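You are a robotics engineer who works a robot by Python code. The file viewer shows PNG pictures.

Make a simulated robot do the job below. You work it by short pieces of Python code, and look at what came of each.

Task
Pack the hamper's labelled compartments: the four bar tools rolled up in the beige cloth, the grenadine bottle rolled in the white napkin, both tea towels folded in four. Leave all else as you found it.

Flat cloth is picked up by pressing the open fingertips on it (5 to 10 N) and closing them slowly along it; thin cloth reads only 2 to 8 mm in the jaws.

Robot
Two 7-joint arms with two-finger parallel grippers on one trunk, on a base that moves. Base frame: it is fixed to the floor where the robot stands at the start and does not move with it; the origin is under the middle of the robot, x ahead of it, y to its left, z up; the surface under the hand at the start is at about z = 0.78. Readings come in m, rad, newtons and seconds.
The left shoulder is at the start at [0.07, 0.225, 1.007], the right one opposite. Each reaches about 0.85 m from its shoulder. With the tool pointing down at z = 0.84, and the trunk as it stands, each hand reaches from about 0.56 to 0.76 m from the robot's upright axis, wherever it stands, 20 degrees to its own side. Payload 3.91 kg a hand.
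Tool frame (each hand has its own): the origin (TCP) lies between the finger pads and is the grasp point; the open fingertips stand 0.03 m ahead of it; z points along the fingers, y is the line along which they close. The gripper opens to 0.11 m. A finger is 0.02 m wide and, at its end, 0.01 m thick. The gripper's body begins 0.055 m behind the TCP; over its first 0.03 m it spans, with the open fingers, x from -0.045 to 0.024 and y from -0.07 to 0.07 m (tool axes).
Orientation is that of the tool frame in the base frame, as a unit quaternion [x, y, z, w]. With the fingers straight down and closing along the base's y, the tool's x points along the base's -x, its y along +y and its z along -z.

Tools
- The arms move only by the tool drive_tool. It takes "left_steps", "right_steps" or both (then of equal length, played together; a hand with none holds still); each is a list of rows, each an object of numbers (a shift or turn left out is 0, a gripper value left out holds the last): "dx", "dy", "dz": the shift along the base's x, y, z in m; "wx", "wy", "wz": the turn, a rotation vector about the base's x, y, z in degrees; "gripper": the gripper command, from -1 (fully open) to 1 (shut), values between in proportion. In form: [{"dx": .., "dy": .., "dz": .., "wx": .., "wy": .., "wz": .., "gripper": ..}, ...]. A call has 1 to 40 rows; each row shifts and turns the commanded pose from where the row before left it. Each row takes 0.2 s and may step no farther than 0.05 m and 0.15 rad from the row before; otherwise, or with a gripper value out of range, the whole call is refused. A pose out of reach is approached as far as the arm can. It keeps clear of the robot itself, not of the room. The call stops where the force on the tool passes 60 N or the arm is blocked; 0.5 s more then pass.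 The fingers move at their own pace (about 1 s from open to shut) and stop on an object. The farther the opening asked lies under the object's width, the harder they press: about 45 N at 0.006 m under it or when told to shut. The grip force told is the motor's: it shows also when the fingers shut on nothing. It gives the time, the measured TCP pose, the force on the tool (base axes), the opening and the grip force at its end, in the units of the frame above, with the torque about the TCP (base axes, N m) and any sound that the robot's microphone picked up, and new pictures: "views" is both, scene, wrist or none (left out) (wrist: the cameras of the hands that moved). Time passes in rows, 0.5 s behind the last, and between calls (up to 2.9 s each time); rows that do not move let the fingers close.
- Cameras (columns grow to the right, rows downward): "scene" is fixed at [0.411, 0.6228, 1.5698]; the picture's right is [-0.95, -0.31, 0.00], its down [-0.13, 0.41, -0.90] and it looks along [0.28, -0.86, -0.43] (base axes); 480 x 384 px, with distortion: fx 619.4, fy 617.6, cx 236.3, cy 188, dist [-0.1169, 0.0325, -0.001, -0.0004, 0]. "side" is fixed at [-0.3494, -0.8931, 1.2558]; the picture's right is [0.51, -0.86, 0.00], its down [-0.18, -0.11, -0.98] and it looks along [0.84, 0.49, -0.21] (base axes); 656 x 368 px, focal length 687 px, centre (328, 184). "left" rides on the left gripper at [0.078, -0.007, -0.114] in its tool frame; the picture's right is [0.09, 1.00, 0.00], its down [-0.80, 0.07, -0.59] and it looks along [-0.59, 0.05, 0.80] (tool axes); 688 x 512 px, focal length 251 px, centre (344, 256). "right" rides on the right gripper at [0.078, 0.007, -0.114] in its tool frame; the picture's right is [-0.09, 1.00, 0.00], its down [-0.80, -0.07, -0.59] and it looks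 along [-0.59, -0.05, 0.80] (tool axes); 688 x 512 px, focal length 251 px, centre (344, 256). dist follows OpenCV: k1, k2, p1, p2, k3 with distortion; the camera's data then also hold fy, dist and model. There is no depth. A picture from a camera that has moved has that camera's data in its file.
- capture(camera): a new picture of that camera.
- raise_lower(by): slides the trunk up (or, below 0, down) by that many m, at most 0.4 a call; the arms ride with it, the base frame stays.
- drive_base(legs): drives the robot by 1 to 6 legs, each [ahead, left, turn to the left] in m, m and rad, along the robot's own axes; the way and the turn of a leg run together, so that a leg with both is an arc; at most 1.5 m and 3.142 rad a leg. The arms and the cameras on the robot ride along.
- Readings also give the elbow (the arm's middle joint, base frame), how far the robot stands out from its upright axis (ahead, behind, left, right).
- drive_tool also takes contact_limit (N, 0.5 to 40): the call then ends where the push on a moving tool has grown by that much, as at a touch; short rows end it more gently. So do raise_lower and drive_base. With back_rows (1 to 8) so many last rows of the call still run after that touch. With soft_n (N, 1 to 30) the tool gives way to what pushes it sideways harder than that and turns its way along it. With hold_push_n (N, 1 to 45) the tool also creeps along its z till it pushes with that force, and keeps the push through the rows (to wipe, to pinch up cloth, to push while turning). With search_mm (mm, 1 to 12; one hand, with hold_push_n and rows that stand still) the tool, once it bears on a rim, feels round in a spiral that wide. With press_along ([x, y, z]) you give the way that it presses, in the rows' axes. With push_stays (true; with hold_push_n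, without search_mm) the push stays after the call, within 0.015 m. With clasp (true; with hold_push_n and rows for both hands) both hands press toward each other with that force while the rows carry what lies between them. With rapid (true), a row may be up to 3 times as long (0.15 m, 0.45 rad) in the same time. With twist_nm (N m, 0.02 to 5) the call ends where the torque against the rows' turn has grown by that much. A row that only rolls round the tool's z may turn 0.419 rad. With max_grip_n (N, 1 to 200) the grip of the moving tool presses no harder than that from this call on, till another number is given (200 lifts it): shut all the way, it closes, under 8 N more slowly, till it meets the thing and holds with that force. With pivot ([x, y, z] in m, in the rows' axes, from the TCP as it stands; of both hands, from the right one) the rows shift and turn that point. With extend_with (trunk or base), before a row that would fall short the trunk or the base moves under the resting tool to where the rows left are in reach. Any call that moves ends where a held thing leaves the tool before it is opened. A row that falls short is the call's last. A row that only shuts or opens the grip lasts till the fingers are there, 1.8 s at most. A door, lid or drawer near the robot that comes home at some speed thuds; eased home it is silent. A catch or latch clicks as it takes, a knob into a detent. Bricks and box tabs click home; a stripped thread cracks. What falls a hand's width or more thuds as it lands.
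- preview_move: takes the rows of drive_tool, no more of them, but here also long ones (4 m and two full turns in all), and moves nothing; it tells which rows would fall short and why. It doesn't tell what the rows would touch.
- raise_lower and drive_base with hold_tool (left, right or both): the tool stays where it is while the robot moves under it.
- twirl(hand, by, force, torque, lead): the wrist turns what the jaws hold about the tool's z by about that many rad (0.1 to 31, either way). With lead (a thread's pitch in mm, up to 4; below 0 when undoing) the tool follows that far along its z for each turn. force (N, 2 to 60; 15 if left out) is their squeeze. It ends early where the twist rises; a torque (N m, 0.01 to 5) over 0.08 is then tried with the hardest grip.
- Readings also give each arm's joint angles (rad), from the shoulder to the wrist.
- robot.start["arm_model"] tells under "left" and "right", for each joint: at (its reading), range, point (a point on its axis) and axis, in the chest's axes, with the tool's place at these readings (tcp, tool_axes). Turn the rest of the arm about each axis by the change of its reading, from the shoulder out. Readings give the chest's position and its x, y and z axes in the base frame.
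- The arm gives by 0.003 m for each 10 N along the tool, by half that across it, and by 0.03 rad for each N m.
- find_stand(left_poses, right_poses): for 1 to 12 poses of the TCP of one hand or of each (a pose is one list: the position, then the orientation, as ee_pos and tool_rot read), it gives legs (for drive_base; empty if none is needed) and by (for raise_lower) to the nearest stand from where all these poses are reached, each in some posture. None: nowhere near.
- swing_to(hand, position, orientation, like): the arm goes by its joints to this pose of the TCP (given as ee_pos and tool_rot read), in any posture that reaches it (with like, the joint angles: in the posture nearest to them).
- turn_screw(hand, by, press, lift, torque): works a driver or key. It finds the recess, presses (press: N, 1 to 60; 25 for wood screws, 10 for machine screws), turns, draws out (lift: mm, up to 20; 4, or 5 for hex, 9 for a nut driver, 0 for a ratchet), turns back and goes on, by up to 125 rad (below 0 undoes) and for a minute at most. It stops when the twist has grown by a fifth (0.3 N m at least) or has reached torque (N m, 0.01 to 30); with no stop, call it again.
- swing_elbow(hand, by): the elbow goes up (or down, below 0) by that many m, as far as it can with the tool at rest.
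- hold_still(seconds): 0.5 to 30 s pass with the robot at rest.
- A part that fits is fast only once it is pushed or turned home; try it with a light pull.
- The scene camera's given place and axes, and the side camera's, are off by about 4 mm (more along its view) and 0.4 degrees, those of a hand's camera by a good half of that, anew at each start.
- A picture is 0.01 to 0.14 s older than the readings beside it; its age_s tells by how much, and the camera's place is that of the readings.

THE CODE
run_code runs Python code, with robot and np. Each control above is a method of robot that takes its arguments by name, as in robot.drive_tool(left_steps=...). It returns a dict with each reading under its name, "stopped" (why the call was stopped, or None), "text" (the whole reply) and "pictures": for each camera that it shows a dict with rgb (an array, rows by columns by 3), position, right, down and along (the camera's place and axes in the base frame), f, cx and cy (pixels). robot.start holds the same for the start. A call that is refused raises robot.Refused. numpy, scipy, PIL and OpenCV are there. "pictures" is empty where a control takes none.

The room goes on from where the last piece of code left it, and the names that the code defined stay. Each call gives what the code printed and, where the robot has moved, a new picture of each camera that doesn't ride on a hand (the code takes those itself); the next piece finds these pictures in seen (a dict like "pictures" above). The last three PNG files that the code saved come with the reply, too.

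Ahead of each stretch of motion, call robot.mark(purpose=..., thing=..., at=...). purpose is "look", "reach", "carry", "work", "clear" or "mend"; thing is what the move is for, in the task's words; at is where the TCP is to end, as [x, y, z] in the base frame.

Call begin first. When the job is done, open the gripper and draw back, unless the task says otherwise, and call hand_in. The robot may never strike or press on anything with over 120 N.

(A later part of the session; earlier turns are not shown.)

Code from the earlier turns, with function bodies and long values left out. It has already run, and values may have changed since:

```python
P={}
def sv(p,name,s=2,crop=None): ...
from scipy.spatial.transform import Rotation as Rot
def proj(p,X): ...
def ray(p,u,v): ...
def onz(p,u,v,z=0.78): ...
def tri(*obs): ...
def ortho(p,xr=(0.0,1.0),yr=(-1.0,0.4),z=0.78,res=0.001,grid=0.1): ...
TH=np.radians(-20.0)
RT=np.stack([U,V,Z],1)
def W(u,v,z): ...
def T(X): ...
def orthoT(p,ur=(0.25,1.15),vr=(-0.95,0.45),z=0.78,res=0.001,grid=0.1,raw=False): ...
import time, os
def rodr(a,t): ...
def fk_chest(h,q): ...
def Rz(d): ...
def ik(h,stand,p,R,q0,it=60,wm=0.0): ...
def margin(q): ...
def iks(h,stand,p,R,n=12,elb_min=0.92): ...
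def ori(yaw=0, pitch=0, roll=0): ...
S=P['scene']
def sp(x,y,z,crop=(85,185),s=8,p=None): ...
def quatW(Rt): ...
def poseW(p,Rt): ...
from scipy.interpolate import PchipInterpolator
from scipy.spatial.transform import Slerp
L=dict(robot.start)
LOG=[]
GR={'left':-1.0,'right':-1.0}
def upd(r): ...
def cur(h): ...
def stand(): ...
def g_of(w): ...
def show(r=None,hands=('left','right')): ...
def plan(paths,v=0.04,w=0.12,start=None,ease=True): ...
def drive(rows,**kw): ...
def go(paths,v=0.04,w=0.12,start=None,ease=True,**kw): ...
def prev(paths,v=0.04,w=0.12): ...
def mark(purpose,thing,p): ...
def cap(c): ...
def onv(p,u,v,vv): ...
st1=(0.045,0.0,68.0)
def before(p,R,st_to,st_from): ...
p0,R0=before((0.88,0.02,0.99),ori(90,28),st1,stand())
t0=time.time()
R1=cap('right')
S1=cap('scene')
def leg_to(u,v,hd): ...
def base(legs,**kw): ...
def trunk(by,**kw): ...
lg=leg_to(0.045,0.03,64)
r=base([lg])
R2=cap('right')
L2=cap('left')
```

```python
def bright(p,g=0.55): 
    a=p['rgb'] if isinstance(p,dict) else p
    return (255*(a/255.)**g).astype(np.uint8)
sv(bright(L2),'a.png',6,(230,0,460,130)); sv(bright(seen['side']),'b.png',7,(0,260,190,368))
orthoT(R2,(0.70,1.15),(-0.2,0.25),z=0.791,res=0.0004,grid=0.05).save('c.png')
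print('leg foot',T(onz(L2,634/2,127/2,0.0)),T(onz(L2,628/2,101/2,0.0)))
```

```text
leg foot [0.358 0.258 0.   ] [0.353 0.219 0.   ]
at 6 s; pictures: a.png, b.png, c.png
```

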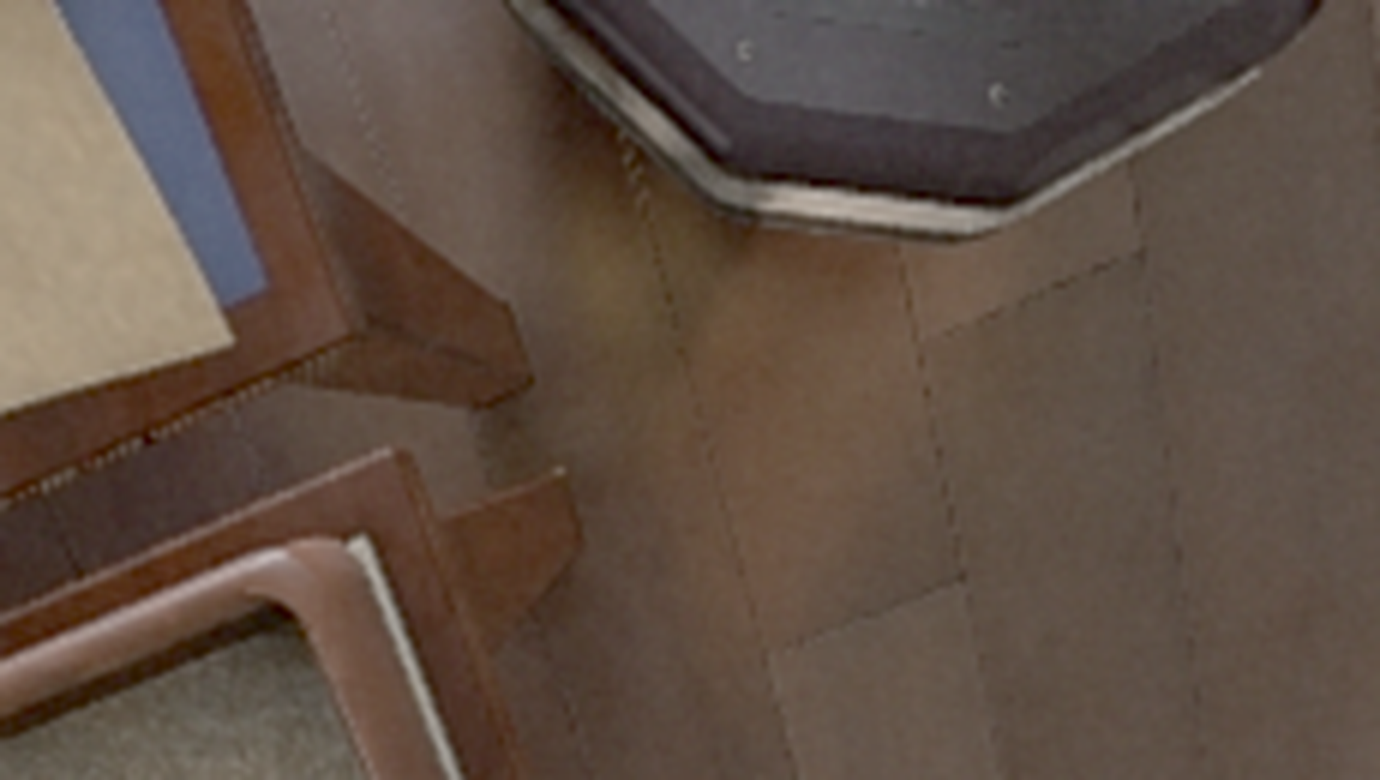

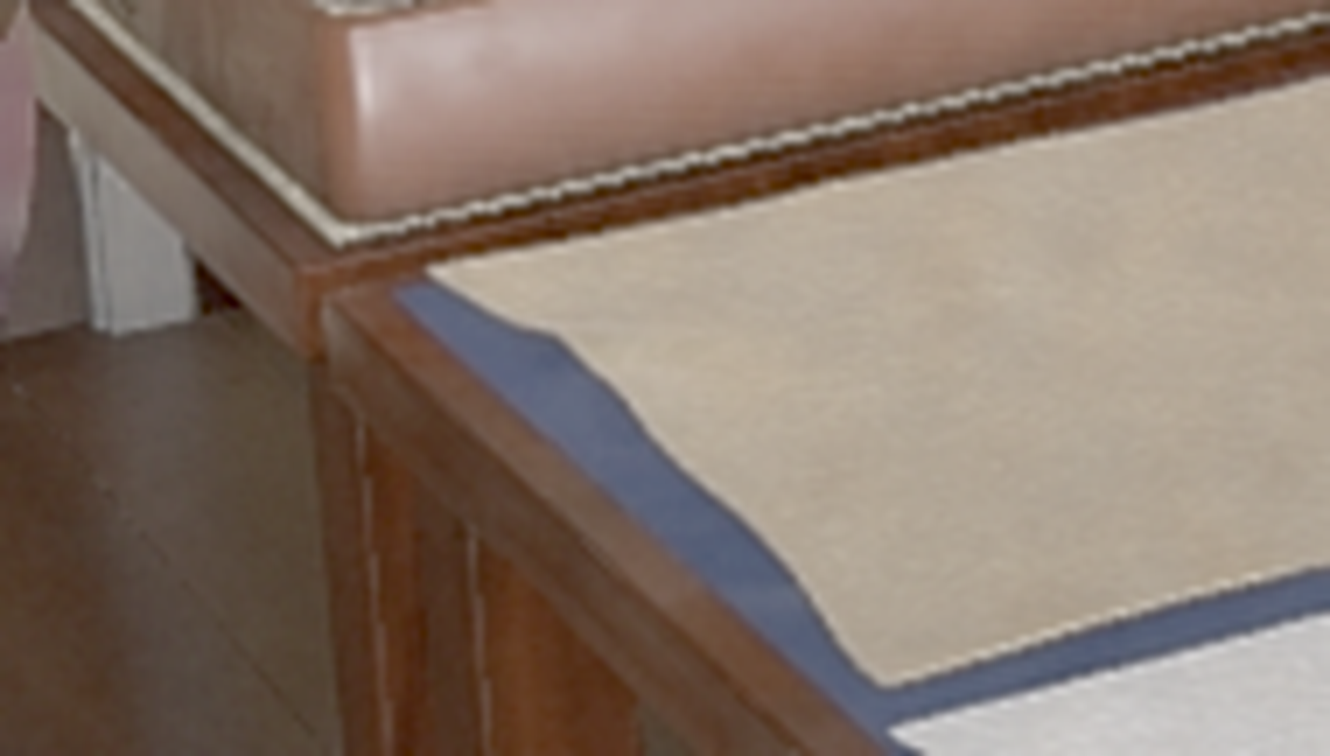

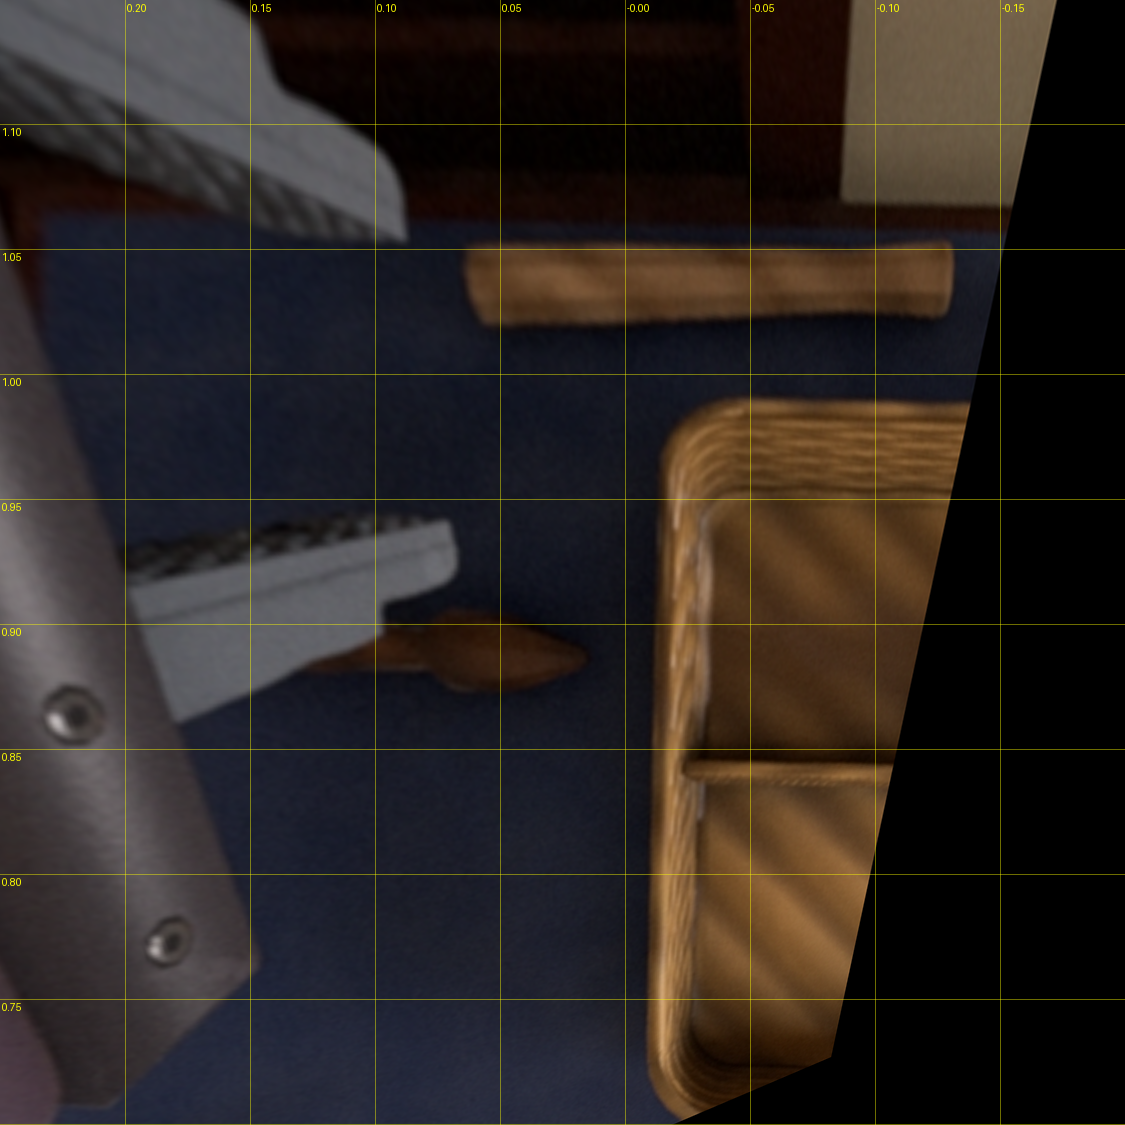

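```python
def track(h,st,poses,q0,wm=0.15):
    q=np.array(q0); out=[]
    for p,R in poses:
        q,e,pts=ik(h,st,p,R,q,it=30,wm=wm); out.append((e,margin(q),q.copy(),pts[3]))
    return out
for cz in [1.007,1.1]:
  for pit in [12,16,20,25]:
    d=ori(90,pit)[:,2]; tp=np.array([1.036,0.02,0.794])-0.025*d
    o=iks('right',(0.106,0.03,64.5,cz),tp,ori(90,pit),n=6)
    print(cz,pit,[(round(m,2),q.round(2)) for m,q,_ in o[:1]])
for cz in [1.15,1.25,1.32,1.4]:
    for nm,p,pit in [('place',(0.51,0.19,0.815),0),('placeR',(0.55,0.06,0.815),0),('placeR',(0.55,0.06,0.815),15),('ream',(0.885,0.06,0.815),0),('ream',(0.885,0.06,0.815),15)]:
        o=iks('right',(0.106,0.03,64.5,cz),p,ori(90,pit),n=8)
        print(cz,nm,pit,[(round(m,2),q.round(2),pts[3]) for m,q,pts in o[:1]])
sv(bright(seen['scene'],0.7),'a.png',3)
```

```text
1.007 12 [(0.32, array([ 1.14,  1.07,  0.37,  0.36, -0.14, -1.52, -1.4 ]))]
1.007 16 [(0.45, array([ 0.91,  0.98,  0.56,  0.61,  0.05, -1.56, -1.58]))]
1.007 20 [(0.37, array([ 1.02,  1.17,  0.3 ,  0.4 , -0.94, -1.3 , -0.62]))]
1.007 25 [(0.48, array([2.11, 0.82, 2.08, 0.8 , 0.67, 0.58, 2.24]))]
1.1 12 []
1.1 16 [(0.46, array([ 0.81,  0.92,  0.66,  0.5 ,  0.12, -1.36, -1.64]))]
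1.1 20 [(0.64, array([ 0.63,  0.89,  0.76,  0.67, -0.13, -1.36, -1.4 ]))]
1.1 25 [(0.69, array([ 0.5 ,  0.84,  0.83,  0.81, -0.28, -1.31, -1.24]))]
1.15 place 0 [(0.21, array([-0.73,  2.11,  0.25,  2.31, -0.9 , -0.04,  2.12]), array([ 0.617, -0.006,  1.258]))]
1.15 placeR 0 [(0.1, array([ 1.77, -0.23,  2.05,  2.41,  1.13, -0.17,  2.18]), array([0.415, 0.28 , 1.202]))]
1.15 placeR 15 []
1.15 ream 0 [(0.31, array([-0.84,  2.05, -0.21,  1.12, -0.6 ,  0.71,  1.23]), array([ 0.626, -0.019,  1.227]))]
1.15 ream 15 [(0.69, array([-0.4 ,  1.87, -0.32,  1.35, -0.78,  0.18,  1.1 ]), array([ 0.617, -0.086,  1.219]))]
1.25 place 0 [(0.34, array([ 1.01,  1.28, -1.59,  2.06, -1.13, -0.39,  1.82]), array([ 0.628, -0.046,  1.195]))]
1.25 placeR 0 [(0.32, array([ 0.49,  1.73, -1.35,  2.2 , -0.76, -0.33,  1.47]), array([ 0.602, -0.143,  1.278]))]
1.25 placeR 15 [(0.25, array([-0.65, -0.12,  0.71,  2.26, -1.03, -1.34, -0.01]), array([ 0.244, -0.148,  1.003]))]
1.25 ream 0 [(0.46, array([ 0.36,  0.61,  0.96,  0.85, -0.65, -1.54, -0.88]), array([ 0.543, -0.   ,  1.033]))]
1.25 ream 15 [(0.62, array([ 0.18,  0.42,  0.94,  1.21, -0.34, -1.39, -1.09]), array([ 0.486, -0.012,  0.991]))]
1.32 place 0 [(0.48, array([ 0.72,  1.17, -1.45,  1.87, -0.98, -0.47,  1.66]), array([ 0.618, -0.039,  1.222]))]
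1.32 placeR 0 [(0.34, array([-0.81,  0.98,  0.2 ,  1.95, -1.05, -0.62,  1.04]), array([ 0.518, -0.208,  1.194]))]
1.32 placeR 15 [(0.43, array([-0.04,  1.48, -1.02,  2.08, -0.54, -0.78,  1.36]), array([ 0.608, -0.126,  1.278]))]
1.32 ream 0 [(0.63, array([ 0.41,  0.57,  0.88,  0.67, -0.02, -1.35, -1.43]), array([0.54 , 0.018, 1.102]))]
1.32 ream 15 [(0.63, array([ 0.34,  1.2 , -0.75,  0.84, -0.84, -0.16,  0.57]), array([ 0.607, -0.075,  1.212]))]
1.4 place 0 [(0.7, array([ 0.68,  1.02, -1.58,  1.61, -0.77, -0.45,  1.53]), array([ 0.605, -0.012,  1.266]))]
1.4 placeR 0 [(0.79, array([-0.04,  1.29, -0.99,  1.73, -0.57, -0.41,  1.2 ]), array([ 0.595, -0.121,  1.302]))]
1.4 placeR 15 [(0.71, array([-0.2 ,  1.23, -0.91,  1.81, -0.37, -0.78,  1.09]), array([ 0.582, -0.134,  1.286]))]
1.4 ream 0 []
1.4 ream 15 [(0.53, array([ 0.37,  0.47,  0.93,  0.56,  0.1 , -0.89, -1.54]), array([0.518, 0.024, 1.163]))]
at 6 s; pictures: a.png
```

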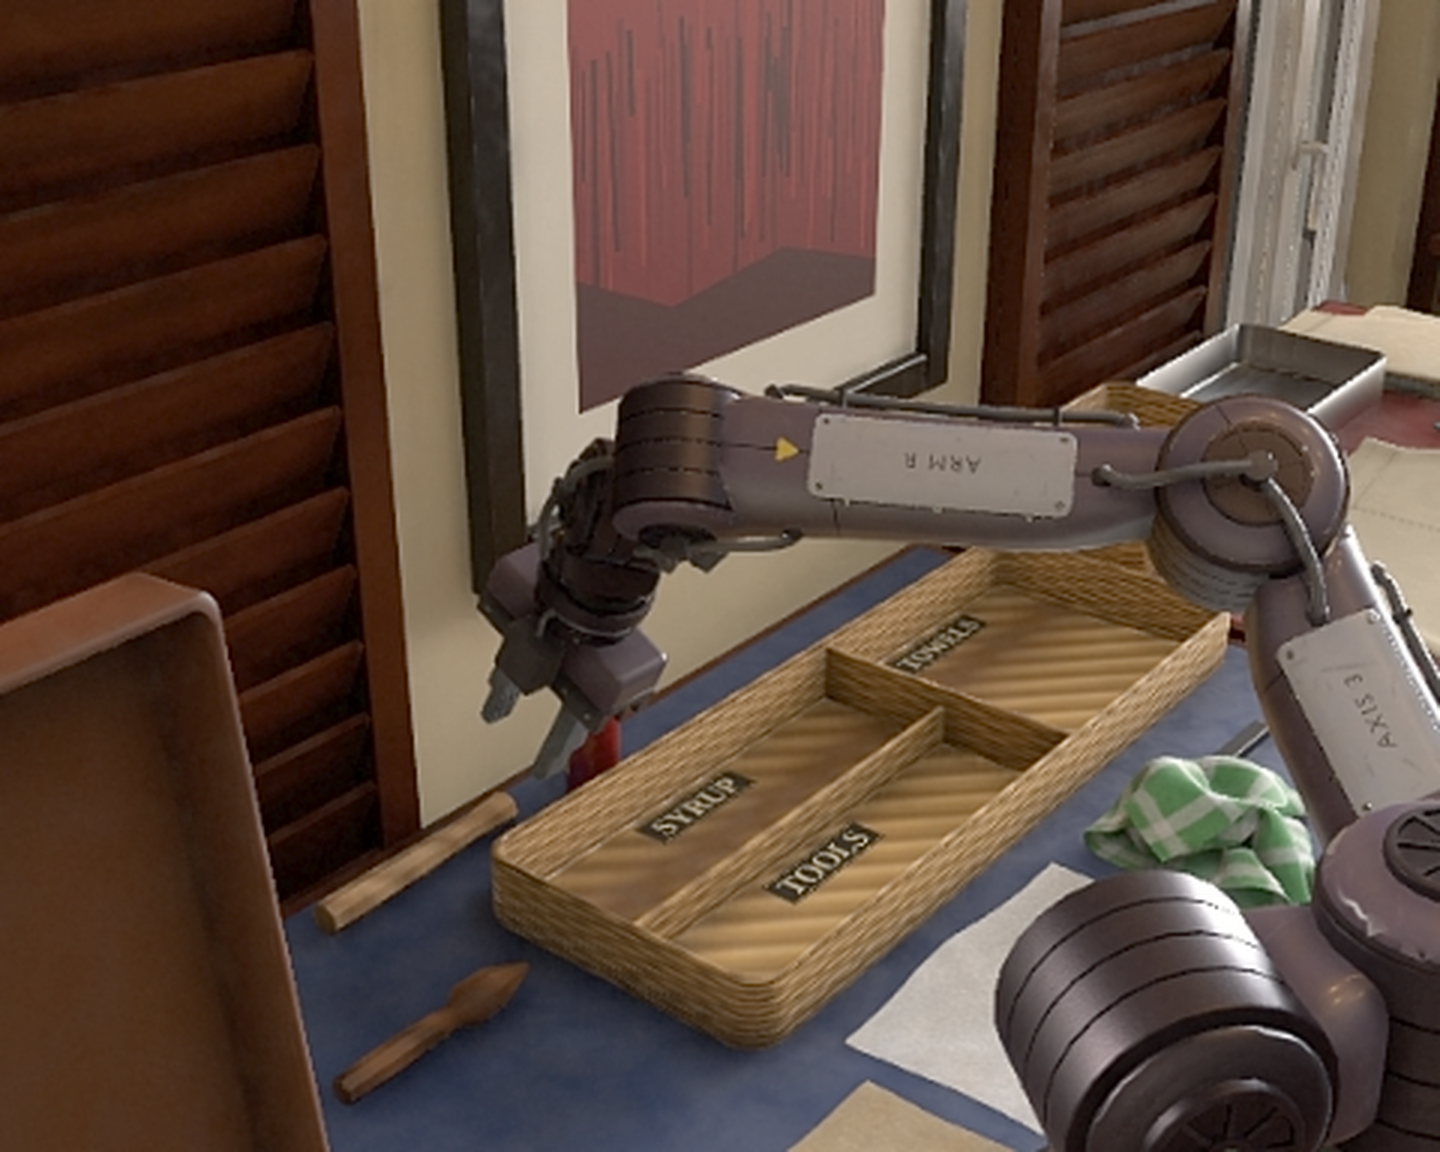

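```python
Rg=ori(91,21); cm=np.array([1.036,0.022,0.794]); pre=cm-0.075*Rg[:,2]
mark('reach','muddler (bar tool)',pre)
x,y,h=L['robot x, y, heading']; c=T([x,y,0])
r=base([leg_to(c[0]+0.06,c[1],np.degrees(h-TH))])
if not r['stopped']:
    pr=prev({'right':[(pre,Rg,0.045),(cm-0.025*Rg[:,2],Rg)]})
    if 'every row' in pr['text']:
        r=go({'right':[(pre,Rg,0.045)]})
        R3=cap('right'); sv(bright(R3,0.7),'a.png',2); orthoT(R3,(0.90,1.12),(-0.15,0.15),z=0.794,res=0.00025,grid=0.02).save('b.png')
```

```text
left p [0.359 0.39  1.091] z [-0.003  0.    -1.   ] y [-0.905  0.426  0.003] F [ 0.5 -0.4 -0.4] w 0.1099 g 0.1 q [ 2.88 -0.21 -2.38  1.29 -0.49  1.51 -2.84] elb [0.036 0.237 1.284]
right p [0.939 0.003 0.992] z [ 0.468 -0.025 -0.883] y [-0.882  0.053 -0.469] F [-1.5 -0.9  0.6] w 0.0395 g 0.0 q [ 0.11  2.33 -0.54  1.24 -1.06  0.48  0.91] elb [ 0.537 -0.102  1.206]
stand [ 0.106  0.03  64.633  1.007] t 7.9
[0.1036, -0.011, 0.779] [0.48, 0.26, 0.29, 0.81]
rows 7
every row is in reach
right p [1.009 0.022 0.863] z [ 0.359  0.002 -0.933] y [-0.933 -0.018 -0.359] F [-1.9 -0.5  0.1] w 0.0444 g 0.0 q [-0.52  2.11 -0.31  0.81 -0.83  0.68  0.88] elb [ 0.61  -0.031  1.127]
stand [ 0.107  0.031 64.633  1.007] t 9.6
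  >> right joints allow a turn about the tool's z of: [2.618, -5.76]
at 10 s; pictures: scene, side, a.png, b.png
```

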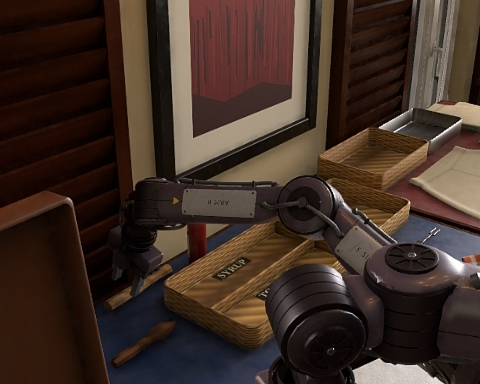

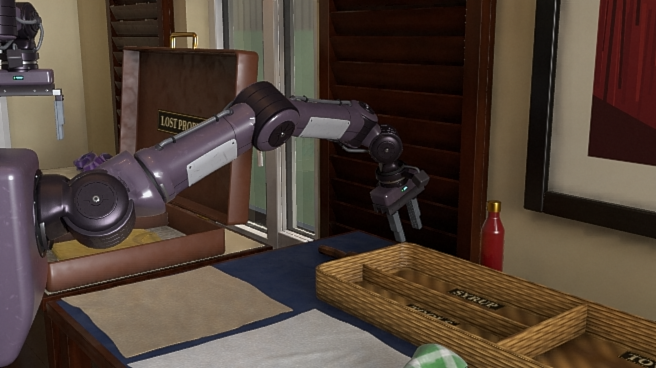

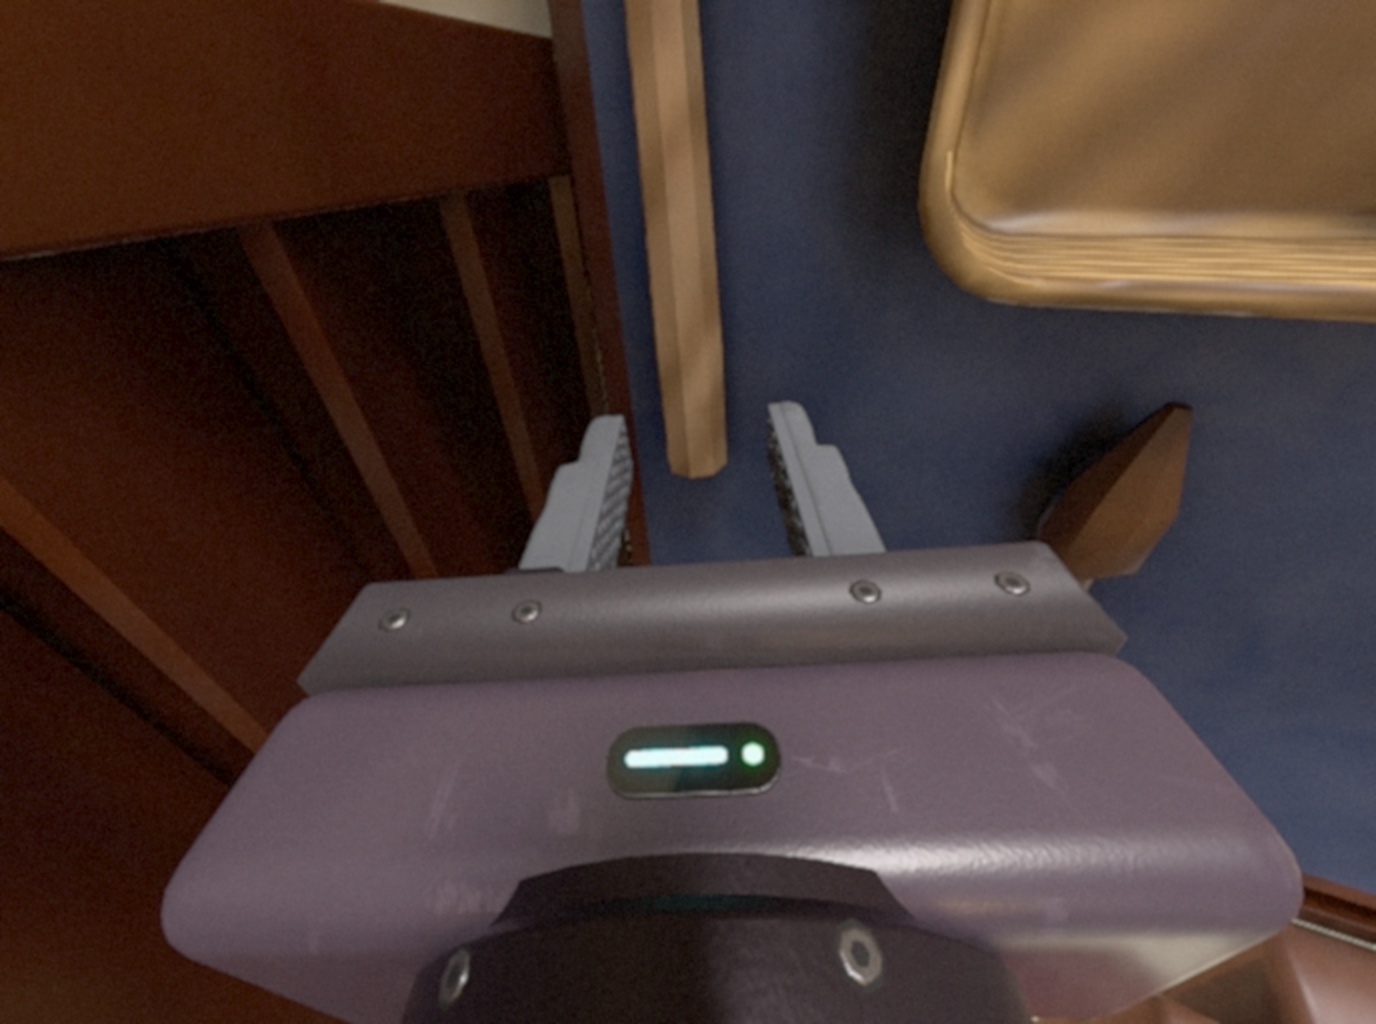

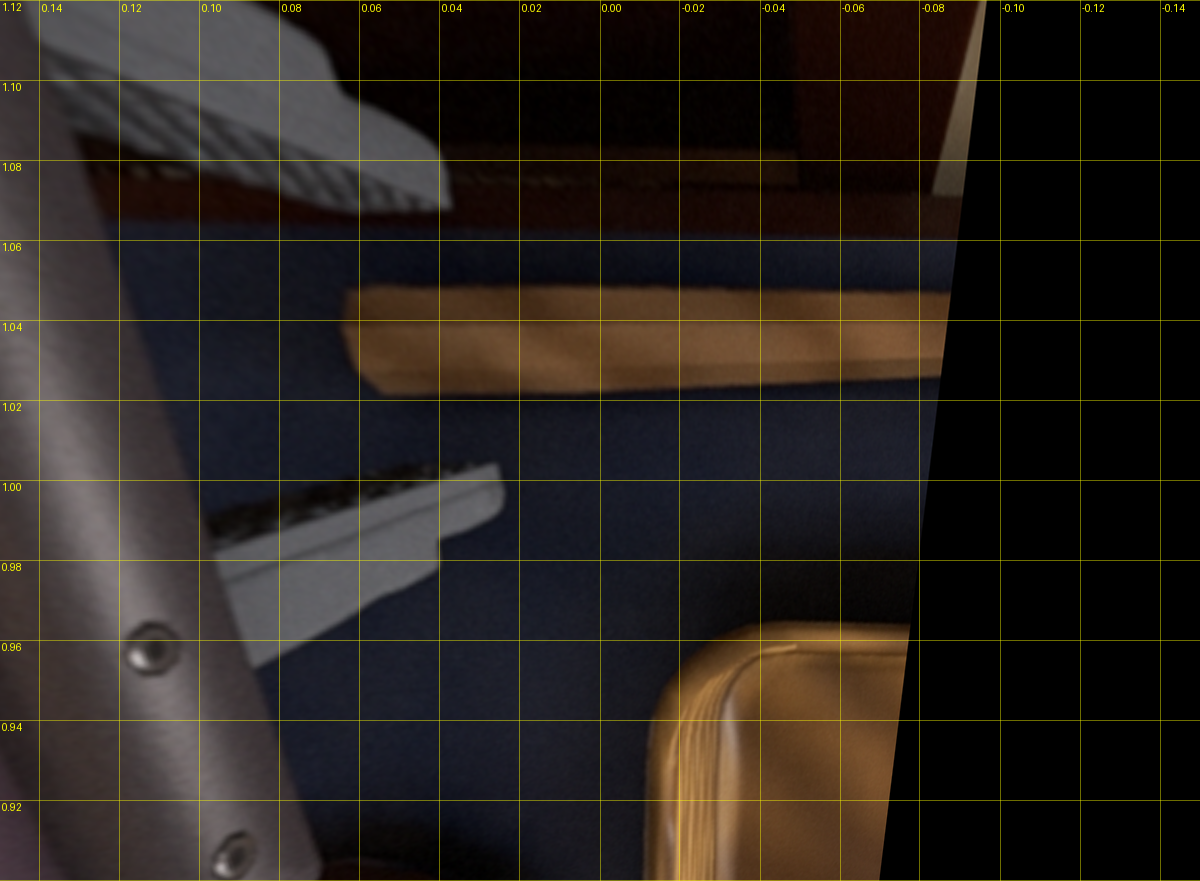

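```python
Rg=ori(90,20); tip=np.array([1.0365,0.016,0.7895]); tp=tip-0.03*Rg[:,2]
mark('reach','muddler (bar tool)',tp)
r=go({'right':[(tp,Rg,0.035)]},v=0.01,contact_limit=6)
p,R=cur('right'); print('tip',p+0.03*R[:,2], 'low corner z',(p+0.03*R[:,2])[2]-abs(R[2,1])*(L['right_gripper_width']/2+0.01))
R4=cap('right'); sv(bright(R4,0.7),'a.png',2)
```

```text
right p [1.026 0.016 0.818] z [ 0.344 -0.002 -0.939] y [-0.939 -0.003 -0.344] F [-1.8 -0.6  0.4] w 0.0364 g 0.0 q [-0.78  2.06 -0.21  0.68 -0.7   0.75  0.97] elb [ 0.624 -0.016  1.091]
stand [ 0.107  0.031 64.633  1.007] t 12.2
  >> right joints allow a turn about the tool's z of: [2.443, -5.411]
tip [1.037 0.016 0.79 ] low corner z 0.7800300560003758
at 12 s; pictures: scene, side, a.png
```

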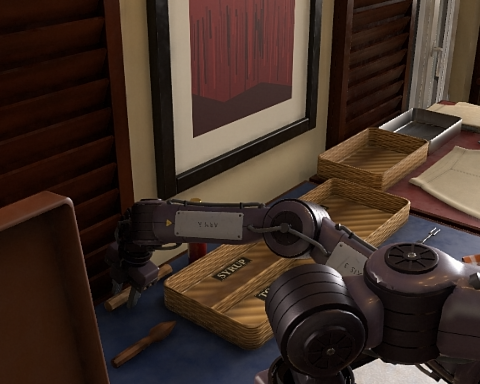

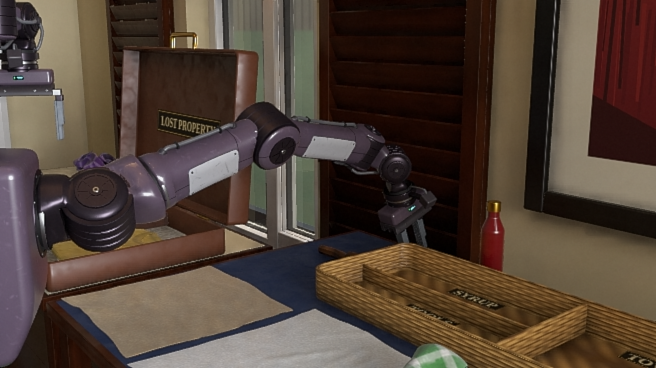

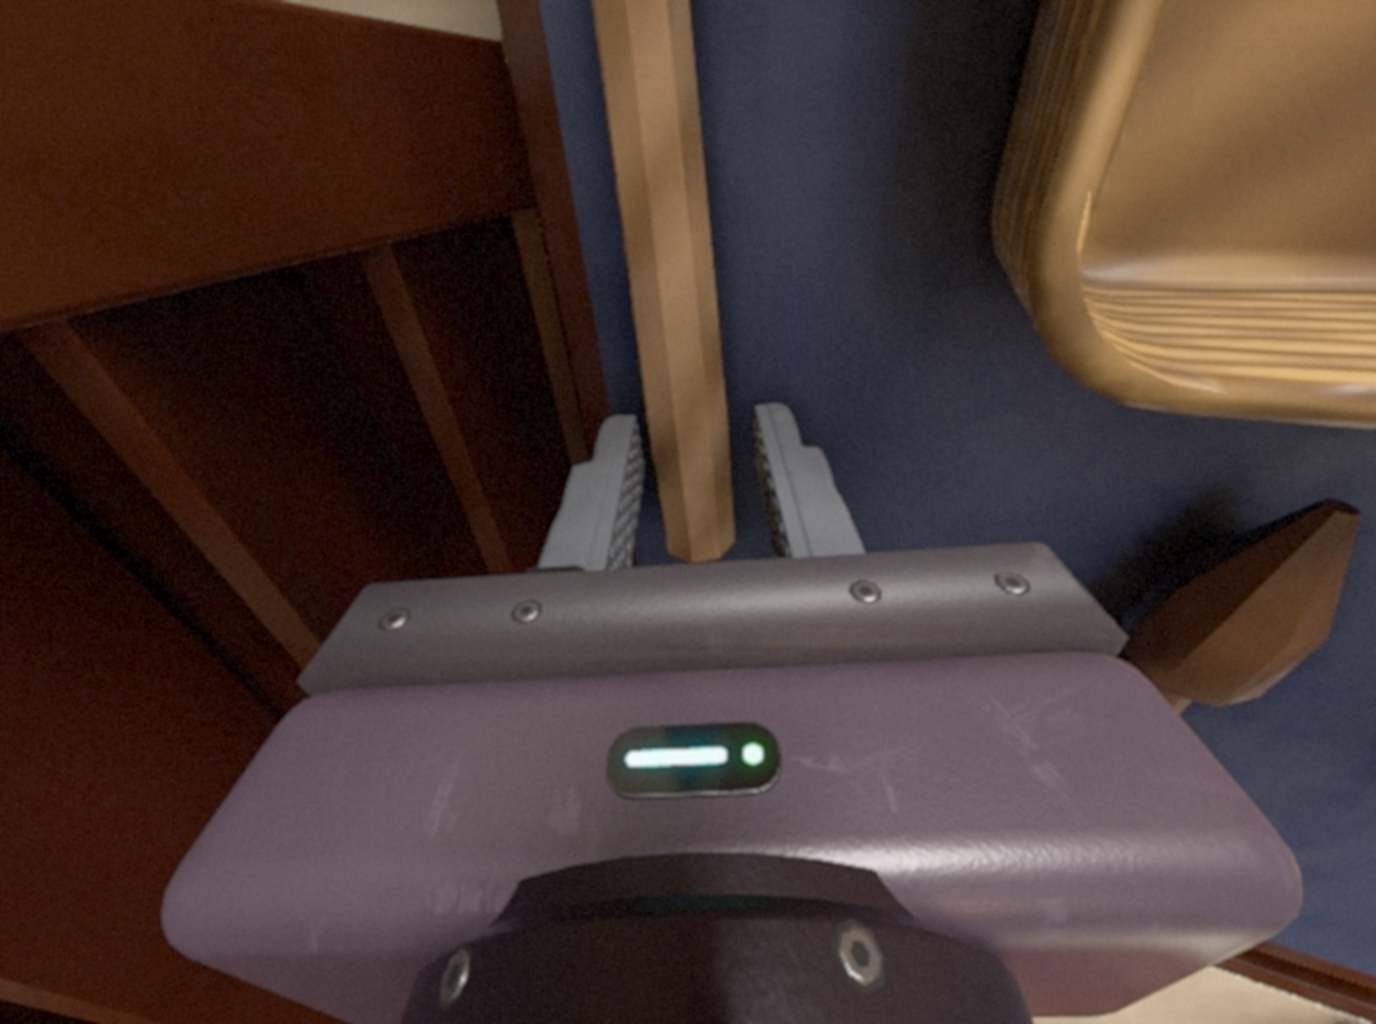

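```python
p,R=cur('right')
r=go({'right':[(p+0.005*R[:,2]+np.array([0.001,0,0]),None)]},v=0.002,contact_limit=5,ease=False)
p,R=cur('right'); print('tip',p+0.03*R[:,2], 'low corner z',(p+0.03*R[:,2])[2]-abs(R[2,1])*(L['right_gripper_width']/2+0.01))
def grip(ws,n=1,**kw):
    rows={h:[{'gripper':g_of(w)}]+[{} if False else {'dx':0.0}]*(n-1) for h,w in ws.items()}
    r=drive(rows,**kw); show(r,tuple(ws)); return r
r=grip({'right':0.0},max_grip_n=20)
R4=cap('right'); sv(bright(R4,0.7),'a.png',2)
```

```text
STOPPED: stopped in row 3 (right hand): the force on the tool changed by as much as was asked; the commanded pose now lies on the row's line, as far along as the tool got
right p [1.027 0.016 0.818] z [ 0.341 -0.003 -0.94 ] y [-0.94  -0.003 -0.341] F [-2.4 -1.6  2. ] w 0.0367 g 0.1 q [-0.8   2.07 -0.2   0.66 -0.69  0.76  0.98] elb [ 0.624 -0.013  1.09 ]
stand [ 0.106  0.031 64.633  1.007] t 13.4
  >> right joints allow a turn about the tool's z of: [2.443, -5.411] | stopped in row 3 (right hand): the force on the tool changed by as much as was asked; the commanded pose now lies on the row's line, as far along as the tool got
tip [1.037 0.016 0.79 ] low corner z 0.7798233702483388
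right p [1.028 0.017 0.817] z [ 0.338 -0.001 -0.941] y [-0.941 -0.003 -0.338] F [-1.4 -1.2  0.9] w 0.0234 g 16.6 q [-0.82  2.07 -0.2   0.65 -0.68  0.77  0.98] elb [ 0.625 -0.012  1.088]
stand [ 0.106  0.031 64.633  1.007] t 14.7
  >> right joints allow a turn about the tool's z of: [2.443, -5.411]
at 15 s; pictures: scene, side, a.png
```

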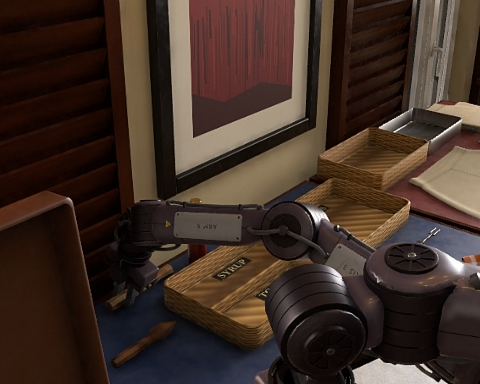

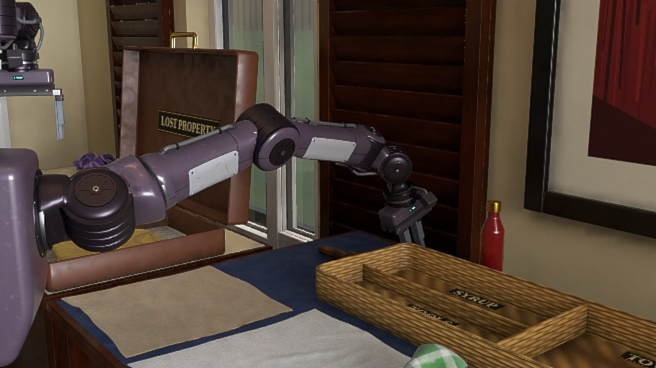

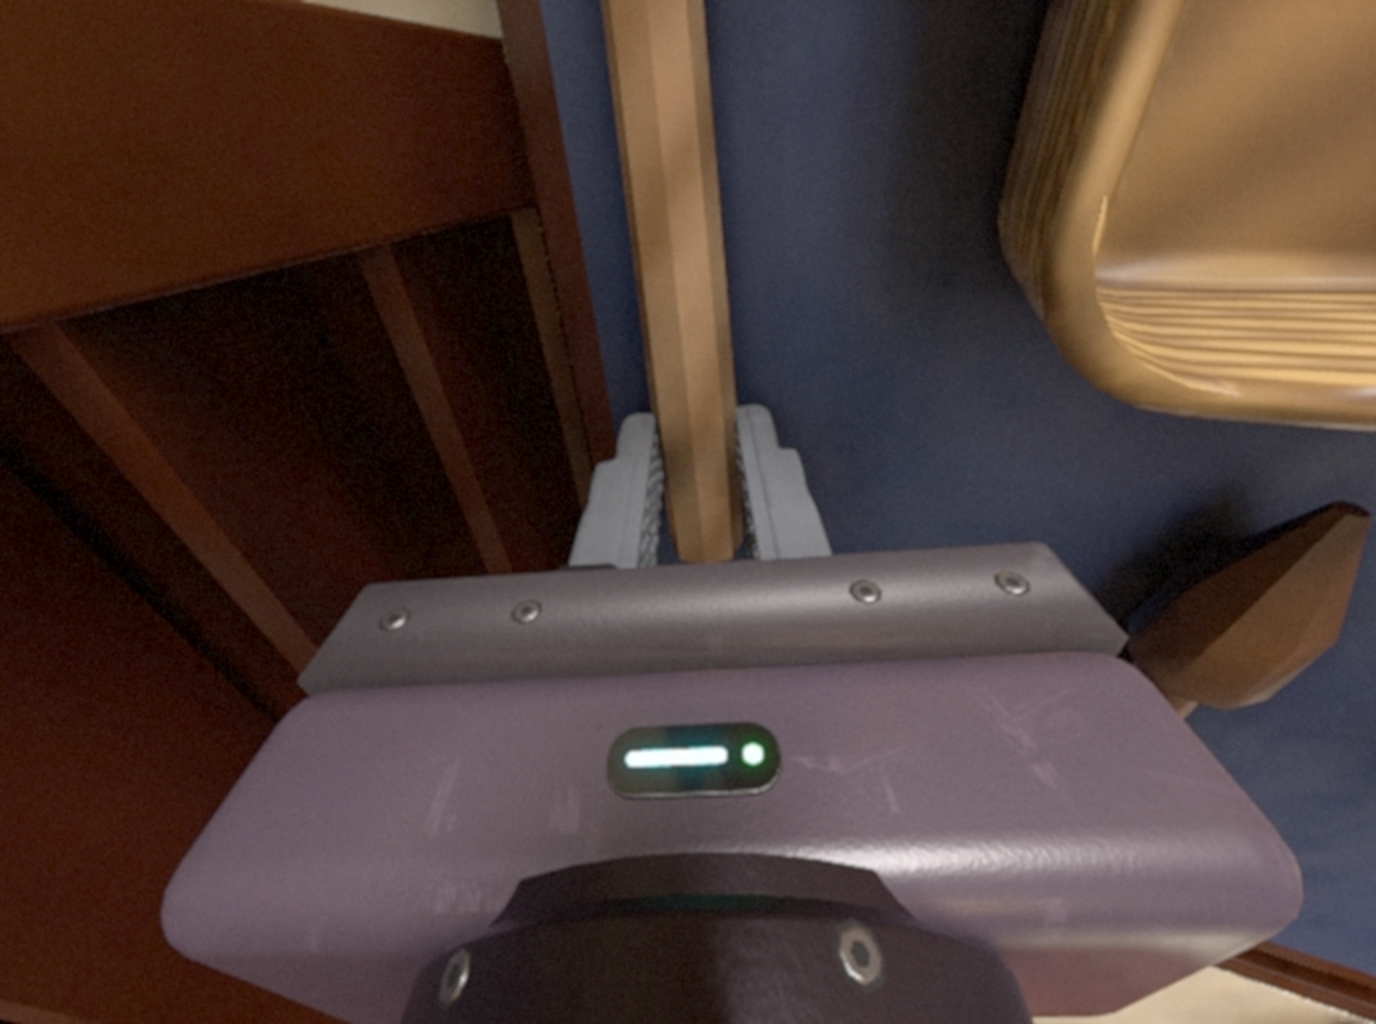

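```python
p,R=cur('right')
mark('carry','muddler (bar tool)',(0.52,0.181,0.822))
r=go({'right':[(p+np.array([-0.008,0.005,0.04]),R,None,1.5),((0.96,0.07,0.90),ori(90,15)),((0.80,0.14,0.895),ori(90,8))]})
if not r['stopped'] and L['right_gripper_width']>0.018:
    r=trunk(0.31,hold_tool='right')
    pr=prev({'right':[((0.58,0.175,0.875),ori(90,2)),((0.52,0.181,0.84),ori(90,0)),((0.52,0.181,0.82),ori(90,0))]})
L3=cap('left'); orthoT(L3,(0.28,0.78),(-0.4,0.35),z=0.782,res=0.0006,grid=0.05).save('a.png'); sv(bright(cap('right'),0.7),'b.png',2)
```

```text
right p [0.799 0.14  0.895] z [ 0.143  0.002 -0.99 ] y [-0.99   0.003 -0.143] F [-0.7 -0.4 -1. ] w 0.0234 g 16.0 q [-0.04  2.26 -0.22  1.59 -1.22  0.55  1.23] elb [ 0.559 -0.079  1.194]
stand [ 0.106  0.031 64.633  1.007] t 17.3
  >> right joints allow a turn about the tool's z of: [1.745, -4.363]
left p [0.359 0.391 1.401] z [-0.004 -0.001 -1.   ] y [-0.905  0.426  0.003] F [ 0.8  0.3 -0.5] w 0.1099 g 0.1 q [ 2.88 -0.21 -2.38  1.3  -0.48  1.5  -2.84] elb [0.034 0.236 1.595]
right p [0.799 0.14  0.894] z [ 0.143  0.002 -0.99 ] y [-0.99   0.003 -0.143] F [-1.5 -1.2 -0.1] w 0.0234 g 17.2 q [-1.    1.96  0.12  1.46 -0.64  0.15  1.41] elb [ 0.632 -0.021  1.364]
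stand [ 0.108  0.032 64.633  1.317] t 22.4
rows 10
right hand would fall short: row 9, 10 (row 9: joint 1, 2 at its end (1 is at the shoulder); short by 0.026 m and 0.0 rad; another posture of the arm reaches the last pose; with extend_with the robot looks for a place from which the rows are in reach)
at 22 s; pictures: scene, side, a.png, b.png
```

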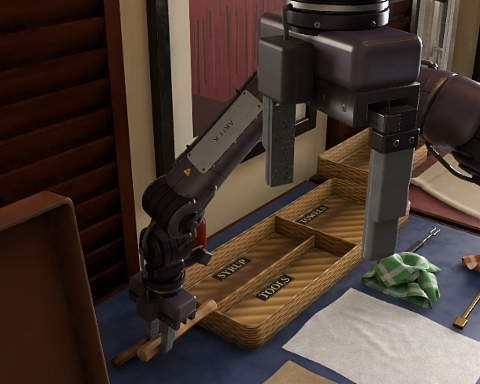

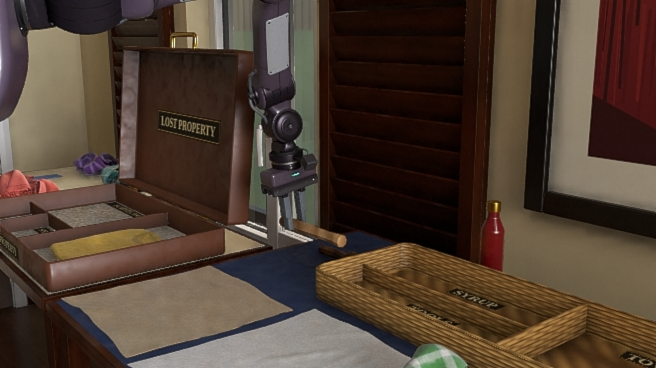

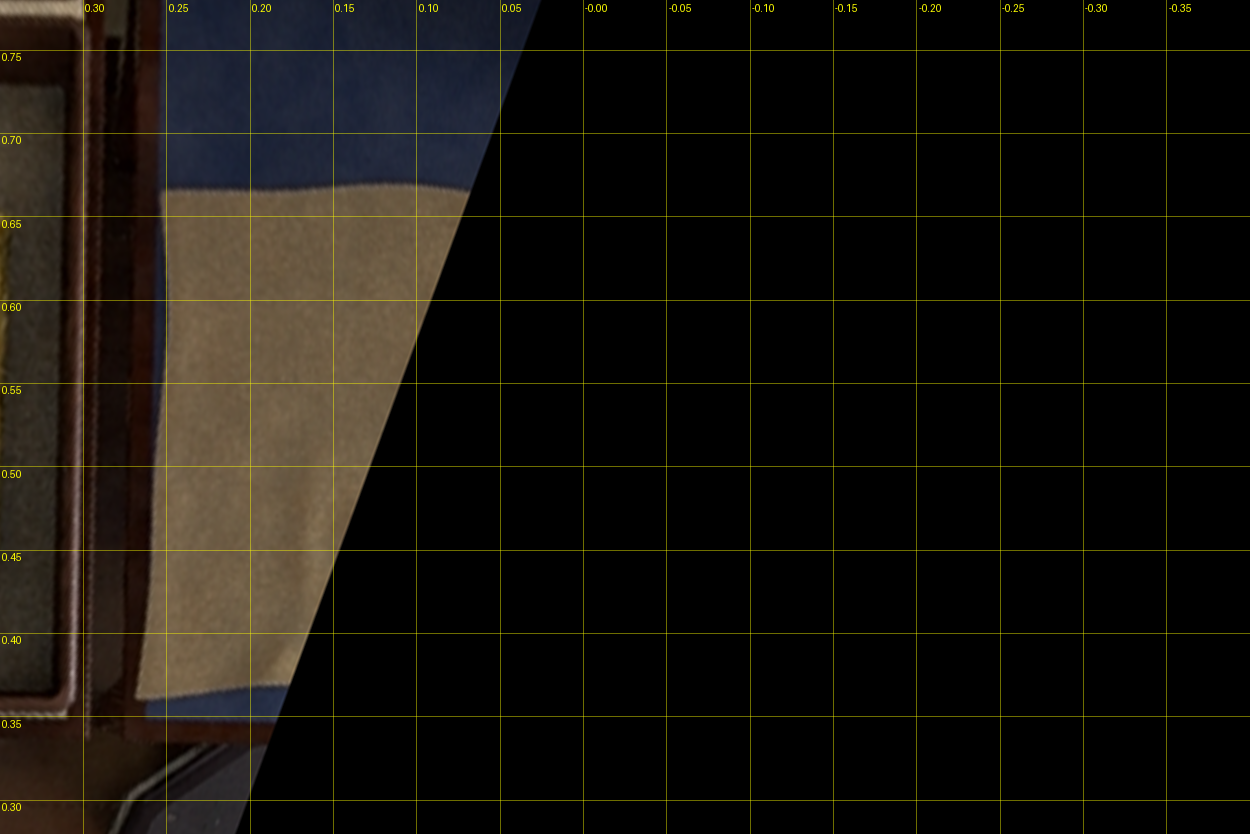

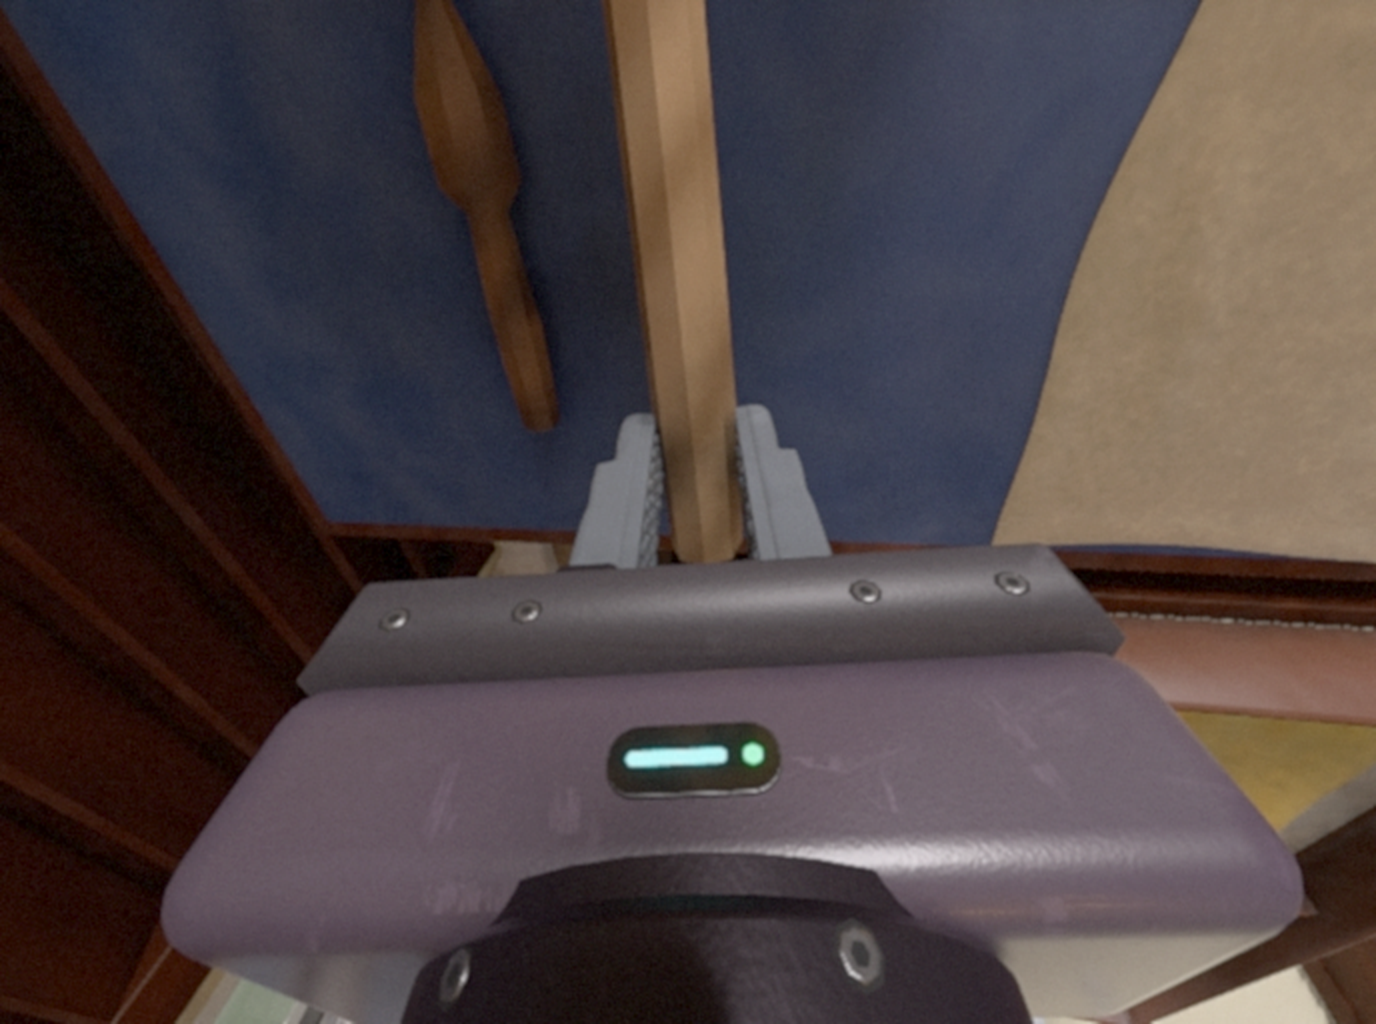

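```python
def fkT(h,q,st=None):
    st=st or stand(); Rc=Rz(st[2]); c=np.array([st[0],st[1],st[3]])
    t,A,pts,_=fk_chest(h,q); return Rc@t+c,Rc@A,pts@Rc.T+c
def qcur(h): return np.array(L[h+'_joint angles'])
def swing_path(h,q1,n=6):
    q0=qcur(h)
    for s in np.linspace(0,1,n+1):
        t,A,pts=fkT(h,q0+(q1-q0)*s); print(round(s,2),t,'z',A[:,2],'x',A[:,0],'elb',pts[3])
tg=(0.53,0.181,0.87)
for q0 in [(-0.8,1.0,0.2,1.95,-1.05,-0.62,1.04),(-0.3,1.1,-0.4,1.9,-1.0,-0.5,1.3),(0.3,1.1,-1.0,1.9,-1.0,-0.5,1.5)]:
    q,e,pts=ik('right',stand(),tg,ori(90,0),q0); print(q,e,margin(q)); swing_path('right',q,4)
orthoT(cap('right'),(0.60,1.0),(-0.05,0.3),z=0.794,res=0.0004,grid=0.02).save('a.png')
```

```text
[-0.041  1.053 -0.337  1.965 -1.436 -0.618  1.559] 6.18891229003542e-05 0.030000000000000027
0.0 [0.799 0.137 0.9  ] z [ 0.15   0.005 -0.989] x [-0.007 -1.    -0.006] elb [ 0.634 -0.023  1.366]
0.25 [0.762 0.078 0.886] z [ 0.134 -0.076 -0.988] x [-0.194 -0.98   0.049] elb [ 0.626 -0.086  1.341]
0.5 [0.691 0.07  0.863] z [ 0.064 -0.112 -0.992] x [-0.254 -0.963  0.092] elb [ 0.611 -0.125  1.291]
0.75 [0.608 0.11  0.852] z [ 0.005 -0.09  -0.996] x [-0.182 -0.979  0.088] elb [ 0.594 -0.131  1.227]
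1.0 [0.53  0.181 0.87 ] z [ 0.  0. -1.] x [ 0. -1. -0.] elb [ 0.576 -0.102  1.164]
[-0.02   1.078 -0.374  1.968 -1.414 -0.601  1.568] 1.2059632506012824e-05 0.05254526528743653
0.0 [0.799 0.137 0.9  ] z [ 0.15   0.005 -0.989] x [-0.007 -1.    -0.006] elb [ 0.634 -0.023  1.366]
0.25 [0.763 0.079 0.887] z [ 0.135 -0.075 -0.988] x [-0.193 -0.98   0.048] elb [ 0.626 -0.085  1.343]
0.5 [0.692 0.071 0.864] z [ 0.065 -0.109 -0.992] x [-0.253 -0.963  0.089] elb [ 0.612 -0.124  1.294]
0.75 [0.609 0.11  0.853] z [ 0.006 -0.088 -0.996] x [-0.182 -0.98   0.085] elb [ 0.596 -0.13   1.231]
1.0 [0.53  0.181 0.87 ] z [ 0. -0. -1.] x [ 0. -1.  0.] elb [ 0.58  -0.101  1.17 ]
[ 0.378  1.27  -0.913  1.999 -1.207 -0.462  1.658] 1.5892972717302099e-06 0.25913074604148334
0.0 [0.799 0.137 0.9  ] z [ 0.15   0.005 -0.989] x [-0.007 -1.    -0.006] elb [ 0.634 -0.023  1.366]
0.25 [0.771 0.077 0.896] z [ 0.148 -0.064 -0.987] x [-0.193 -0.981  0.035] elb [ 0.626 -0.08   1.357]
0.5 [0.701 0.071 0.871] z [ 0.076 -0.085 -0.993] x [-0.263 -0.963  0.062] elb [ 0.617 -0.114  1.319]
0.75 [0.613 0.114 0.856] z [ 0.008 -0.061 -0.998] x [-0.195 -0.979  0.058] elb [ 0.613 -0.114  1.269]
1.0 [0.53  0.181 0.87 ] z [-0.  0. -1.] x [-0. -1. -0.] elb [ 0.614 -0.079  1.227]
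at 22 s; pictures: a.png
```

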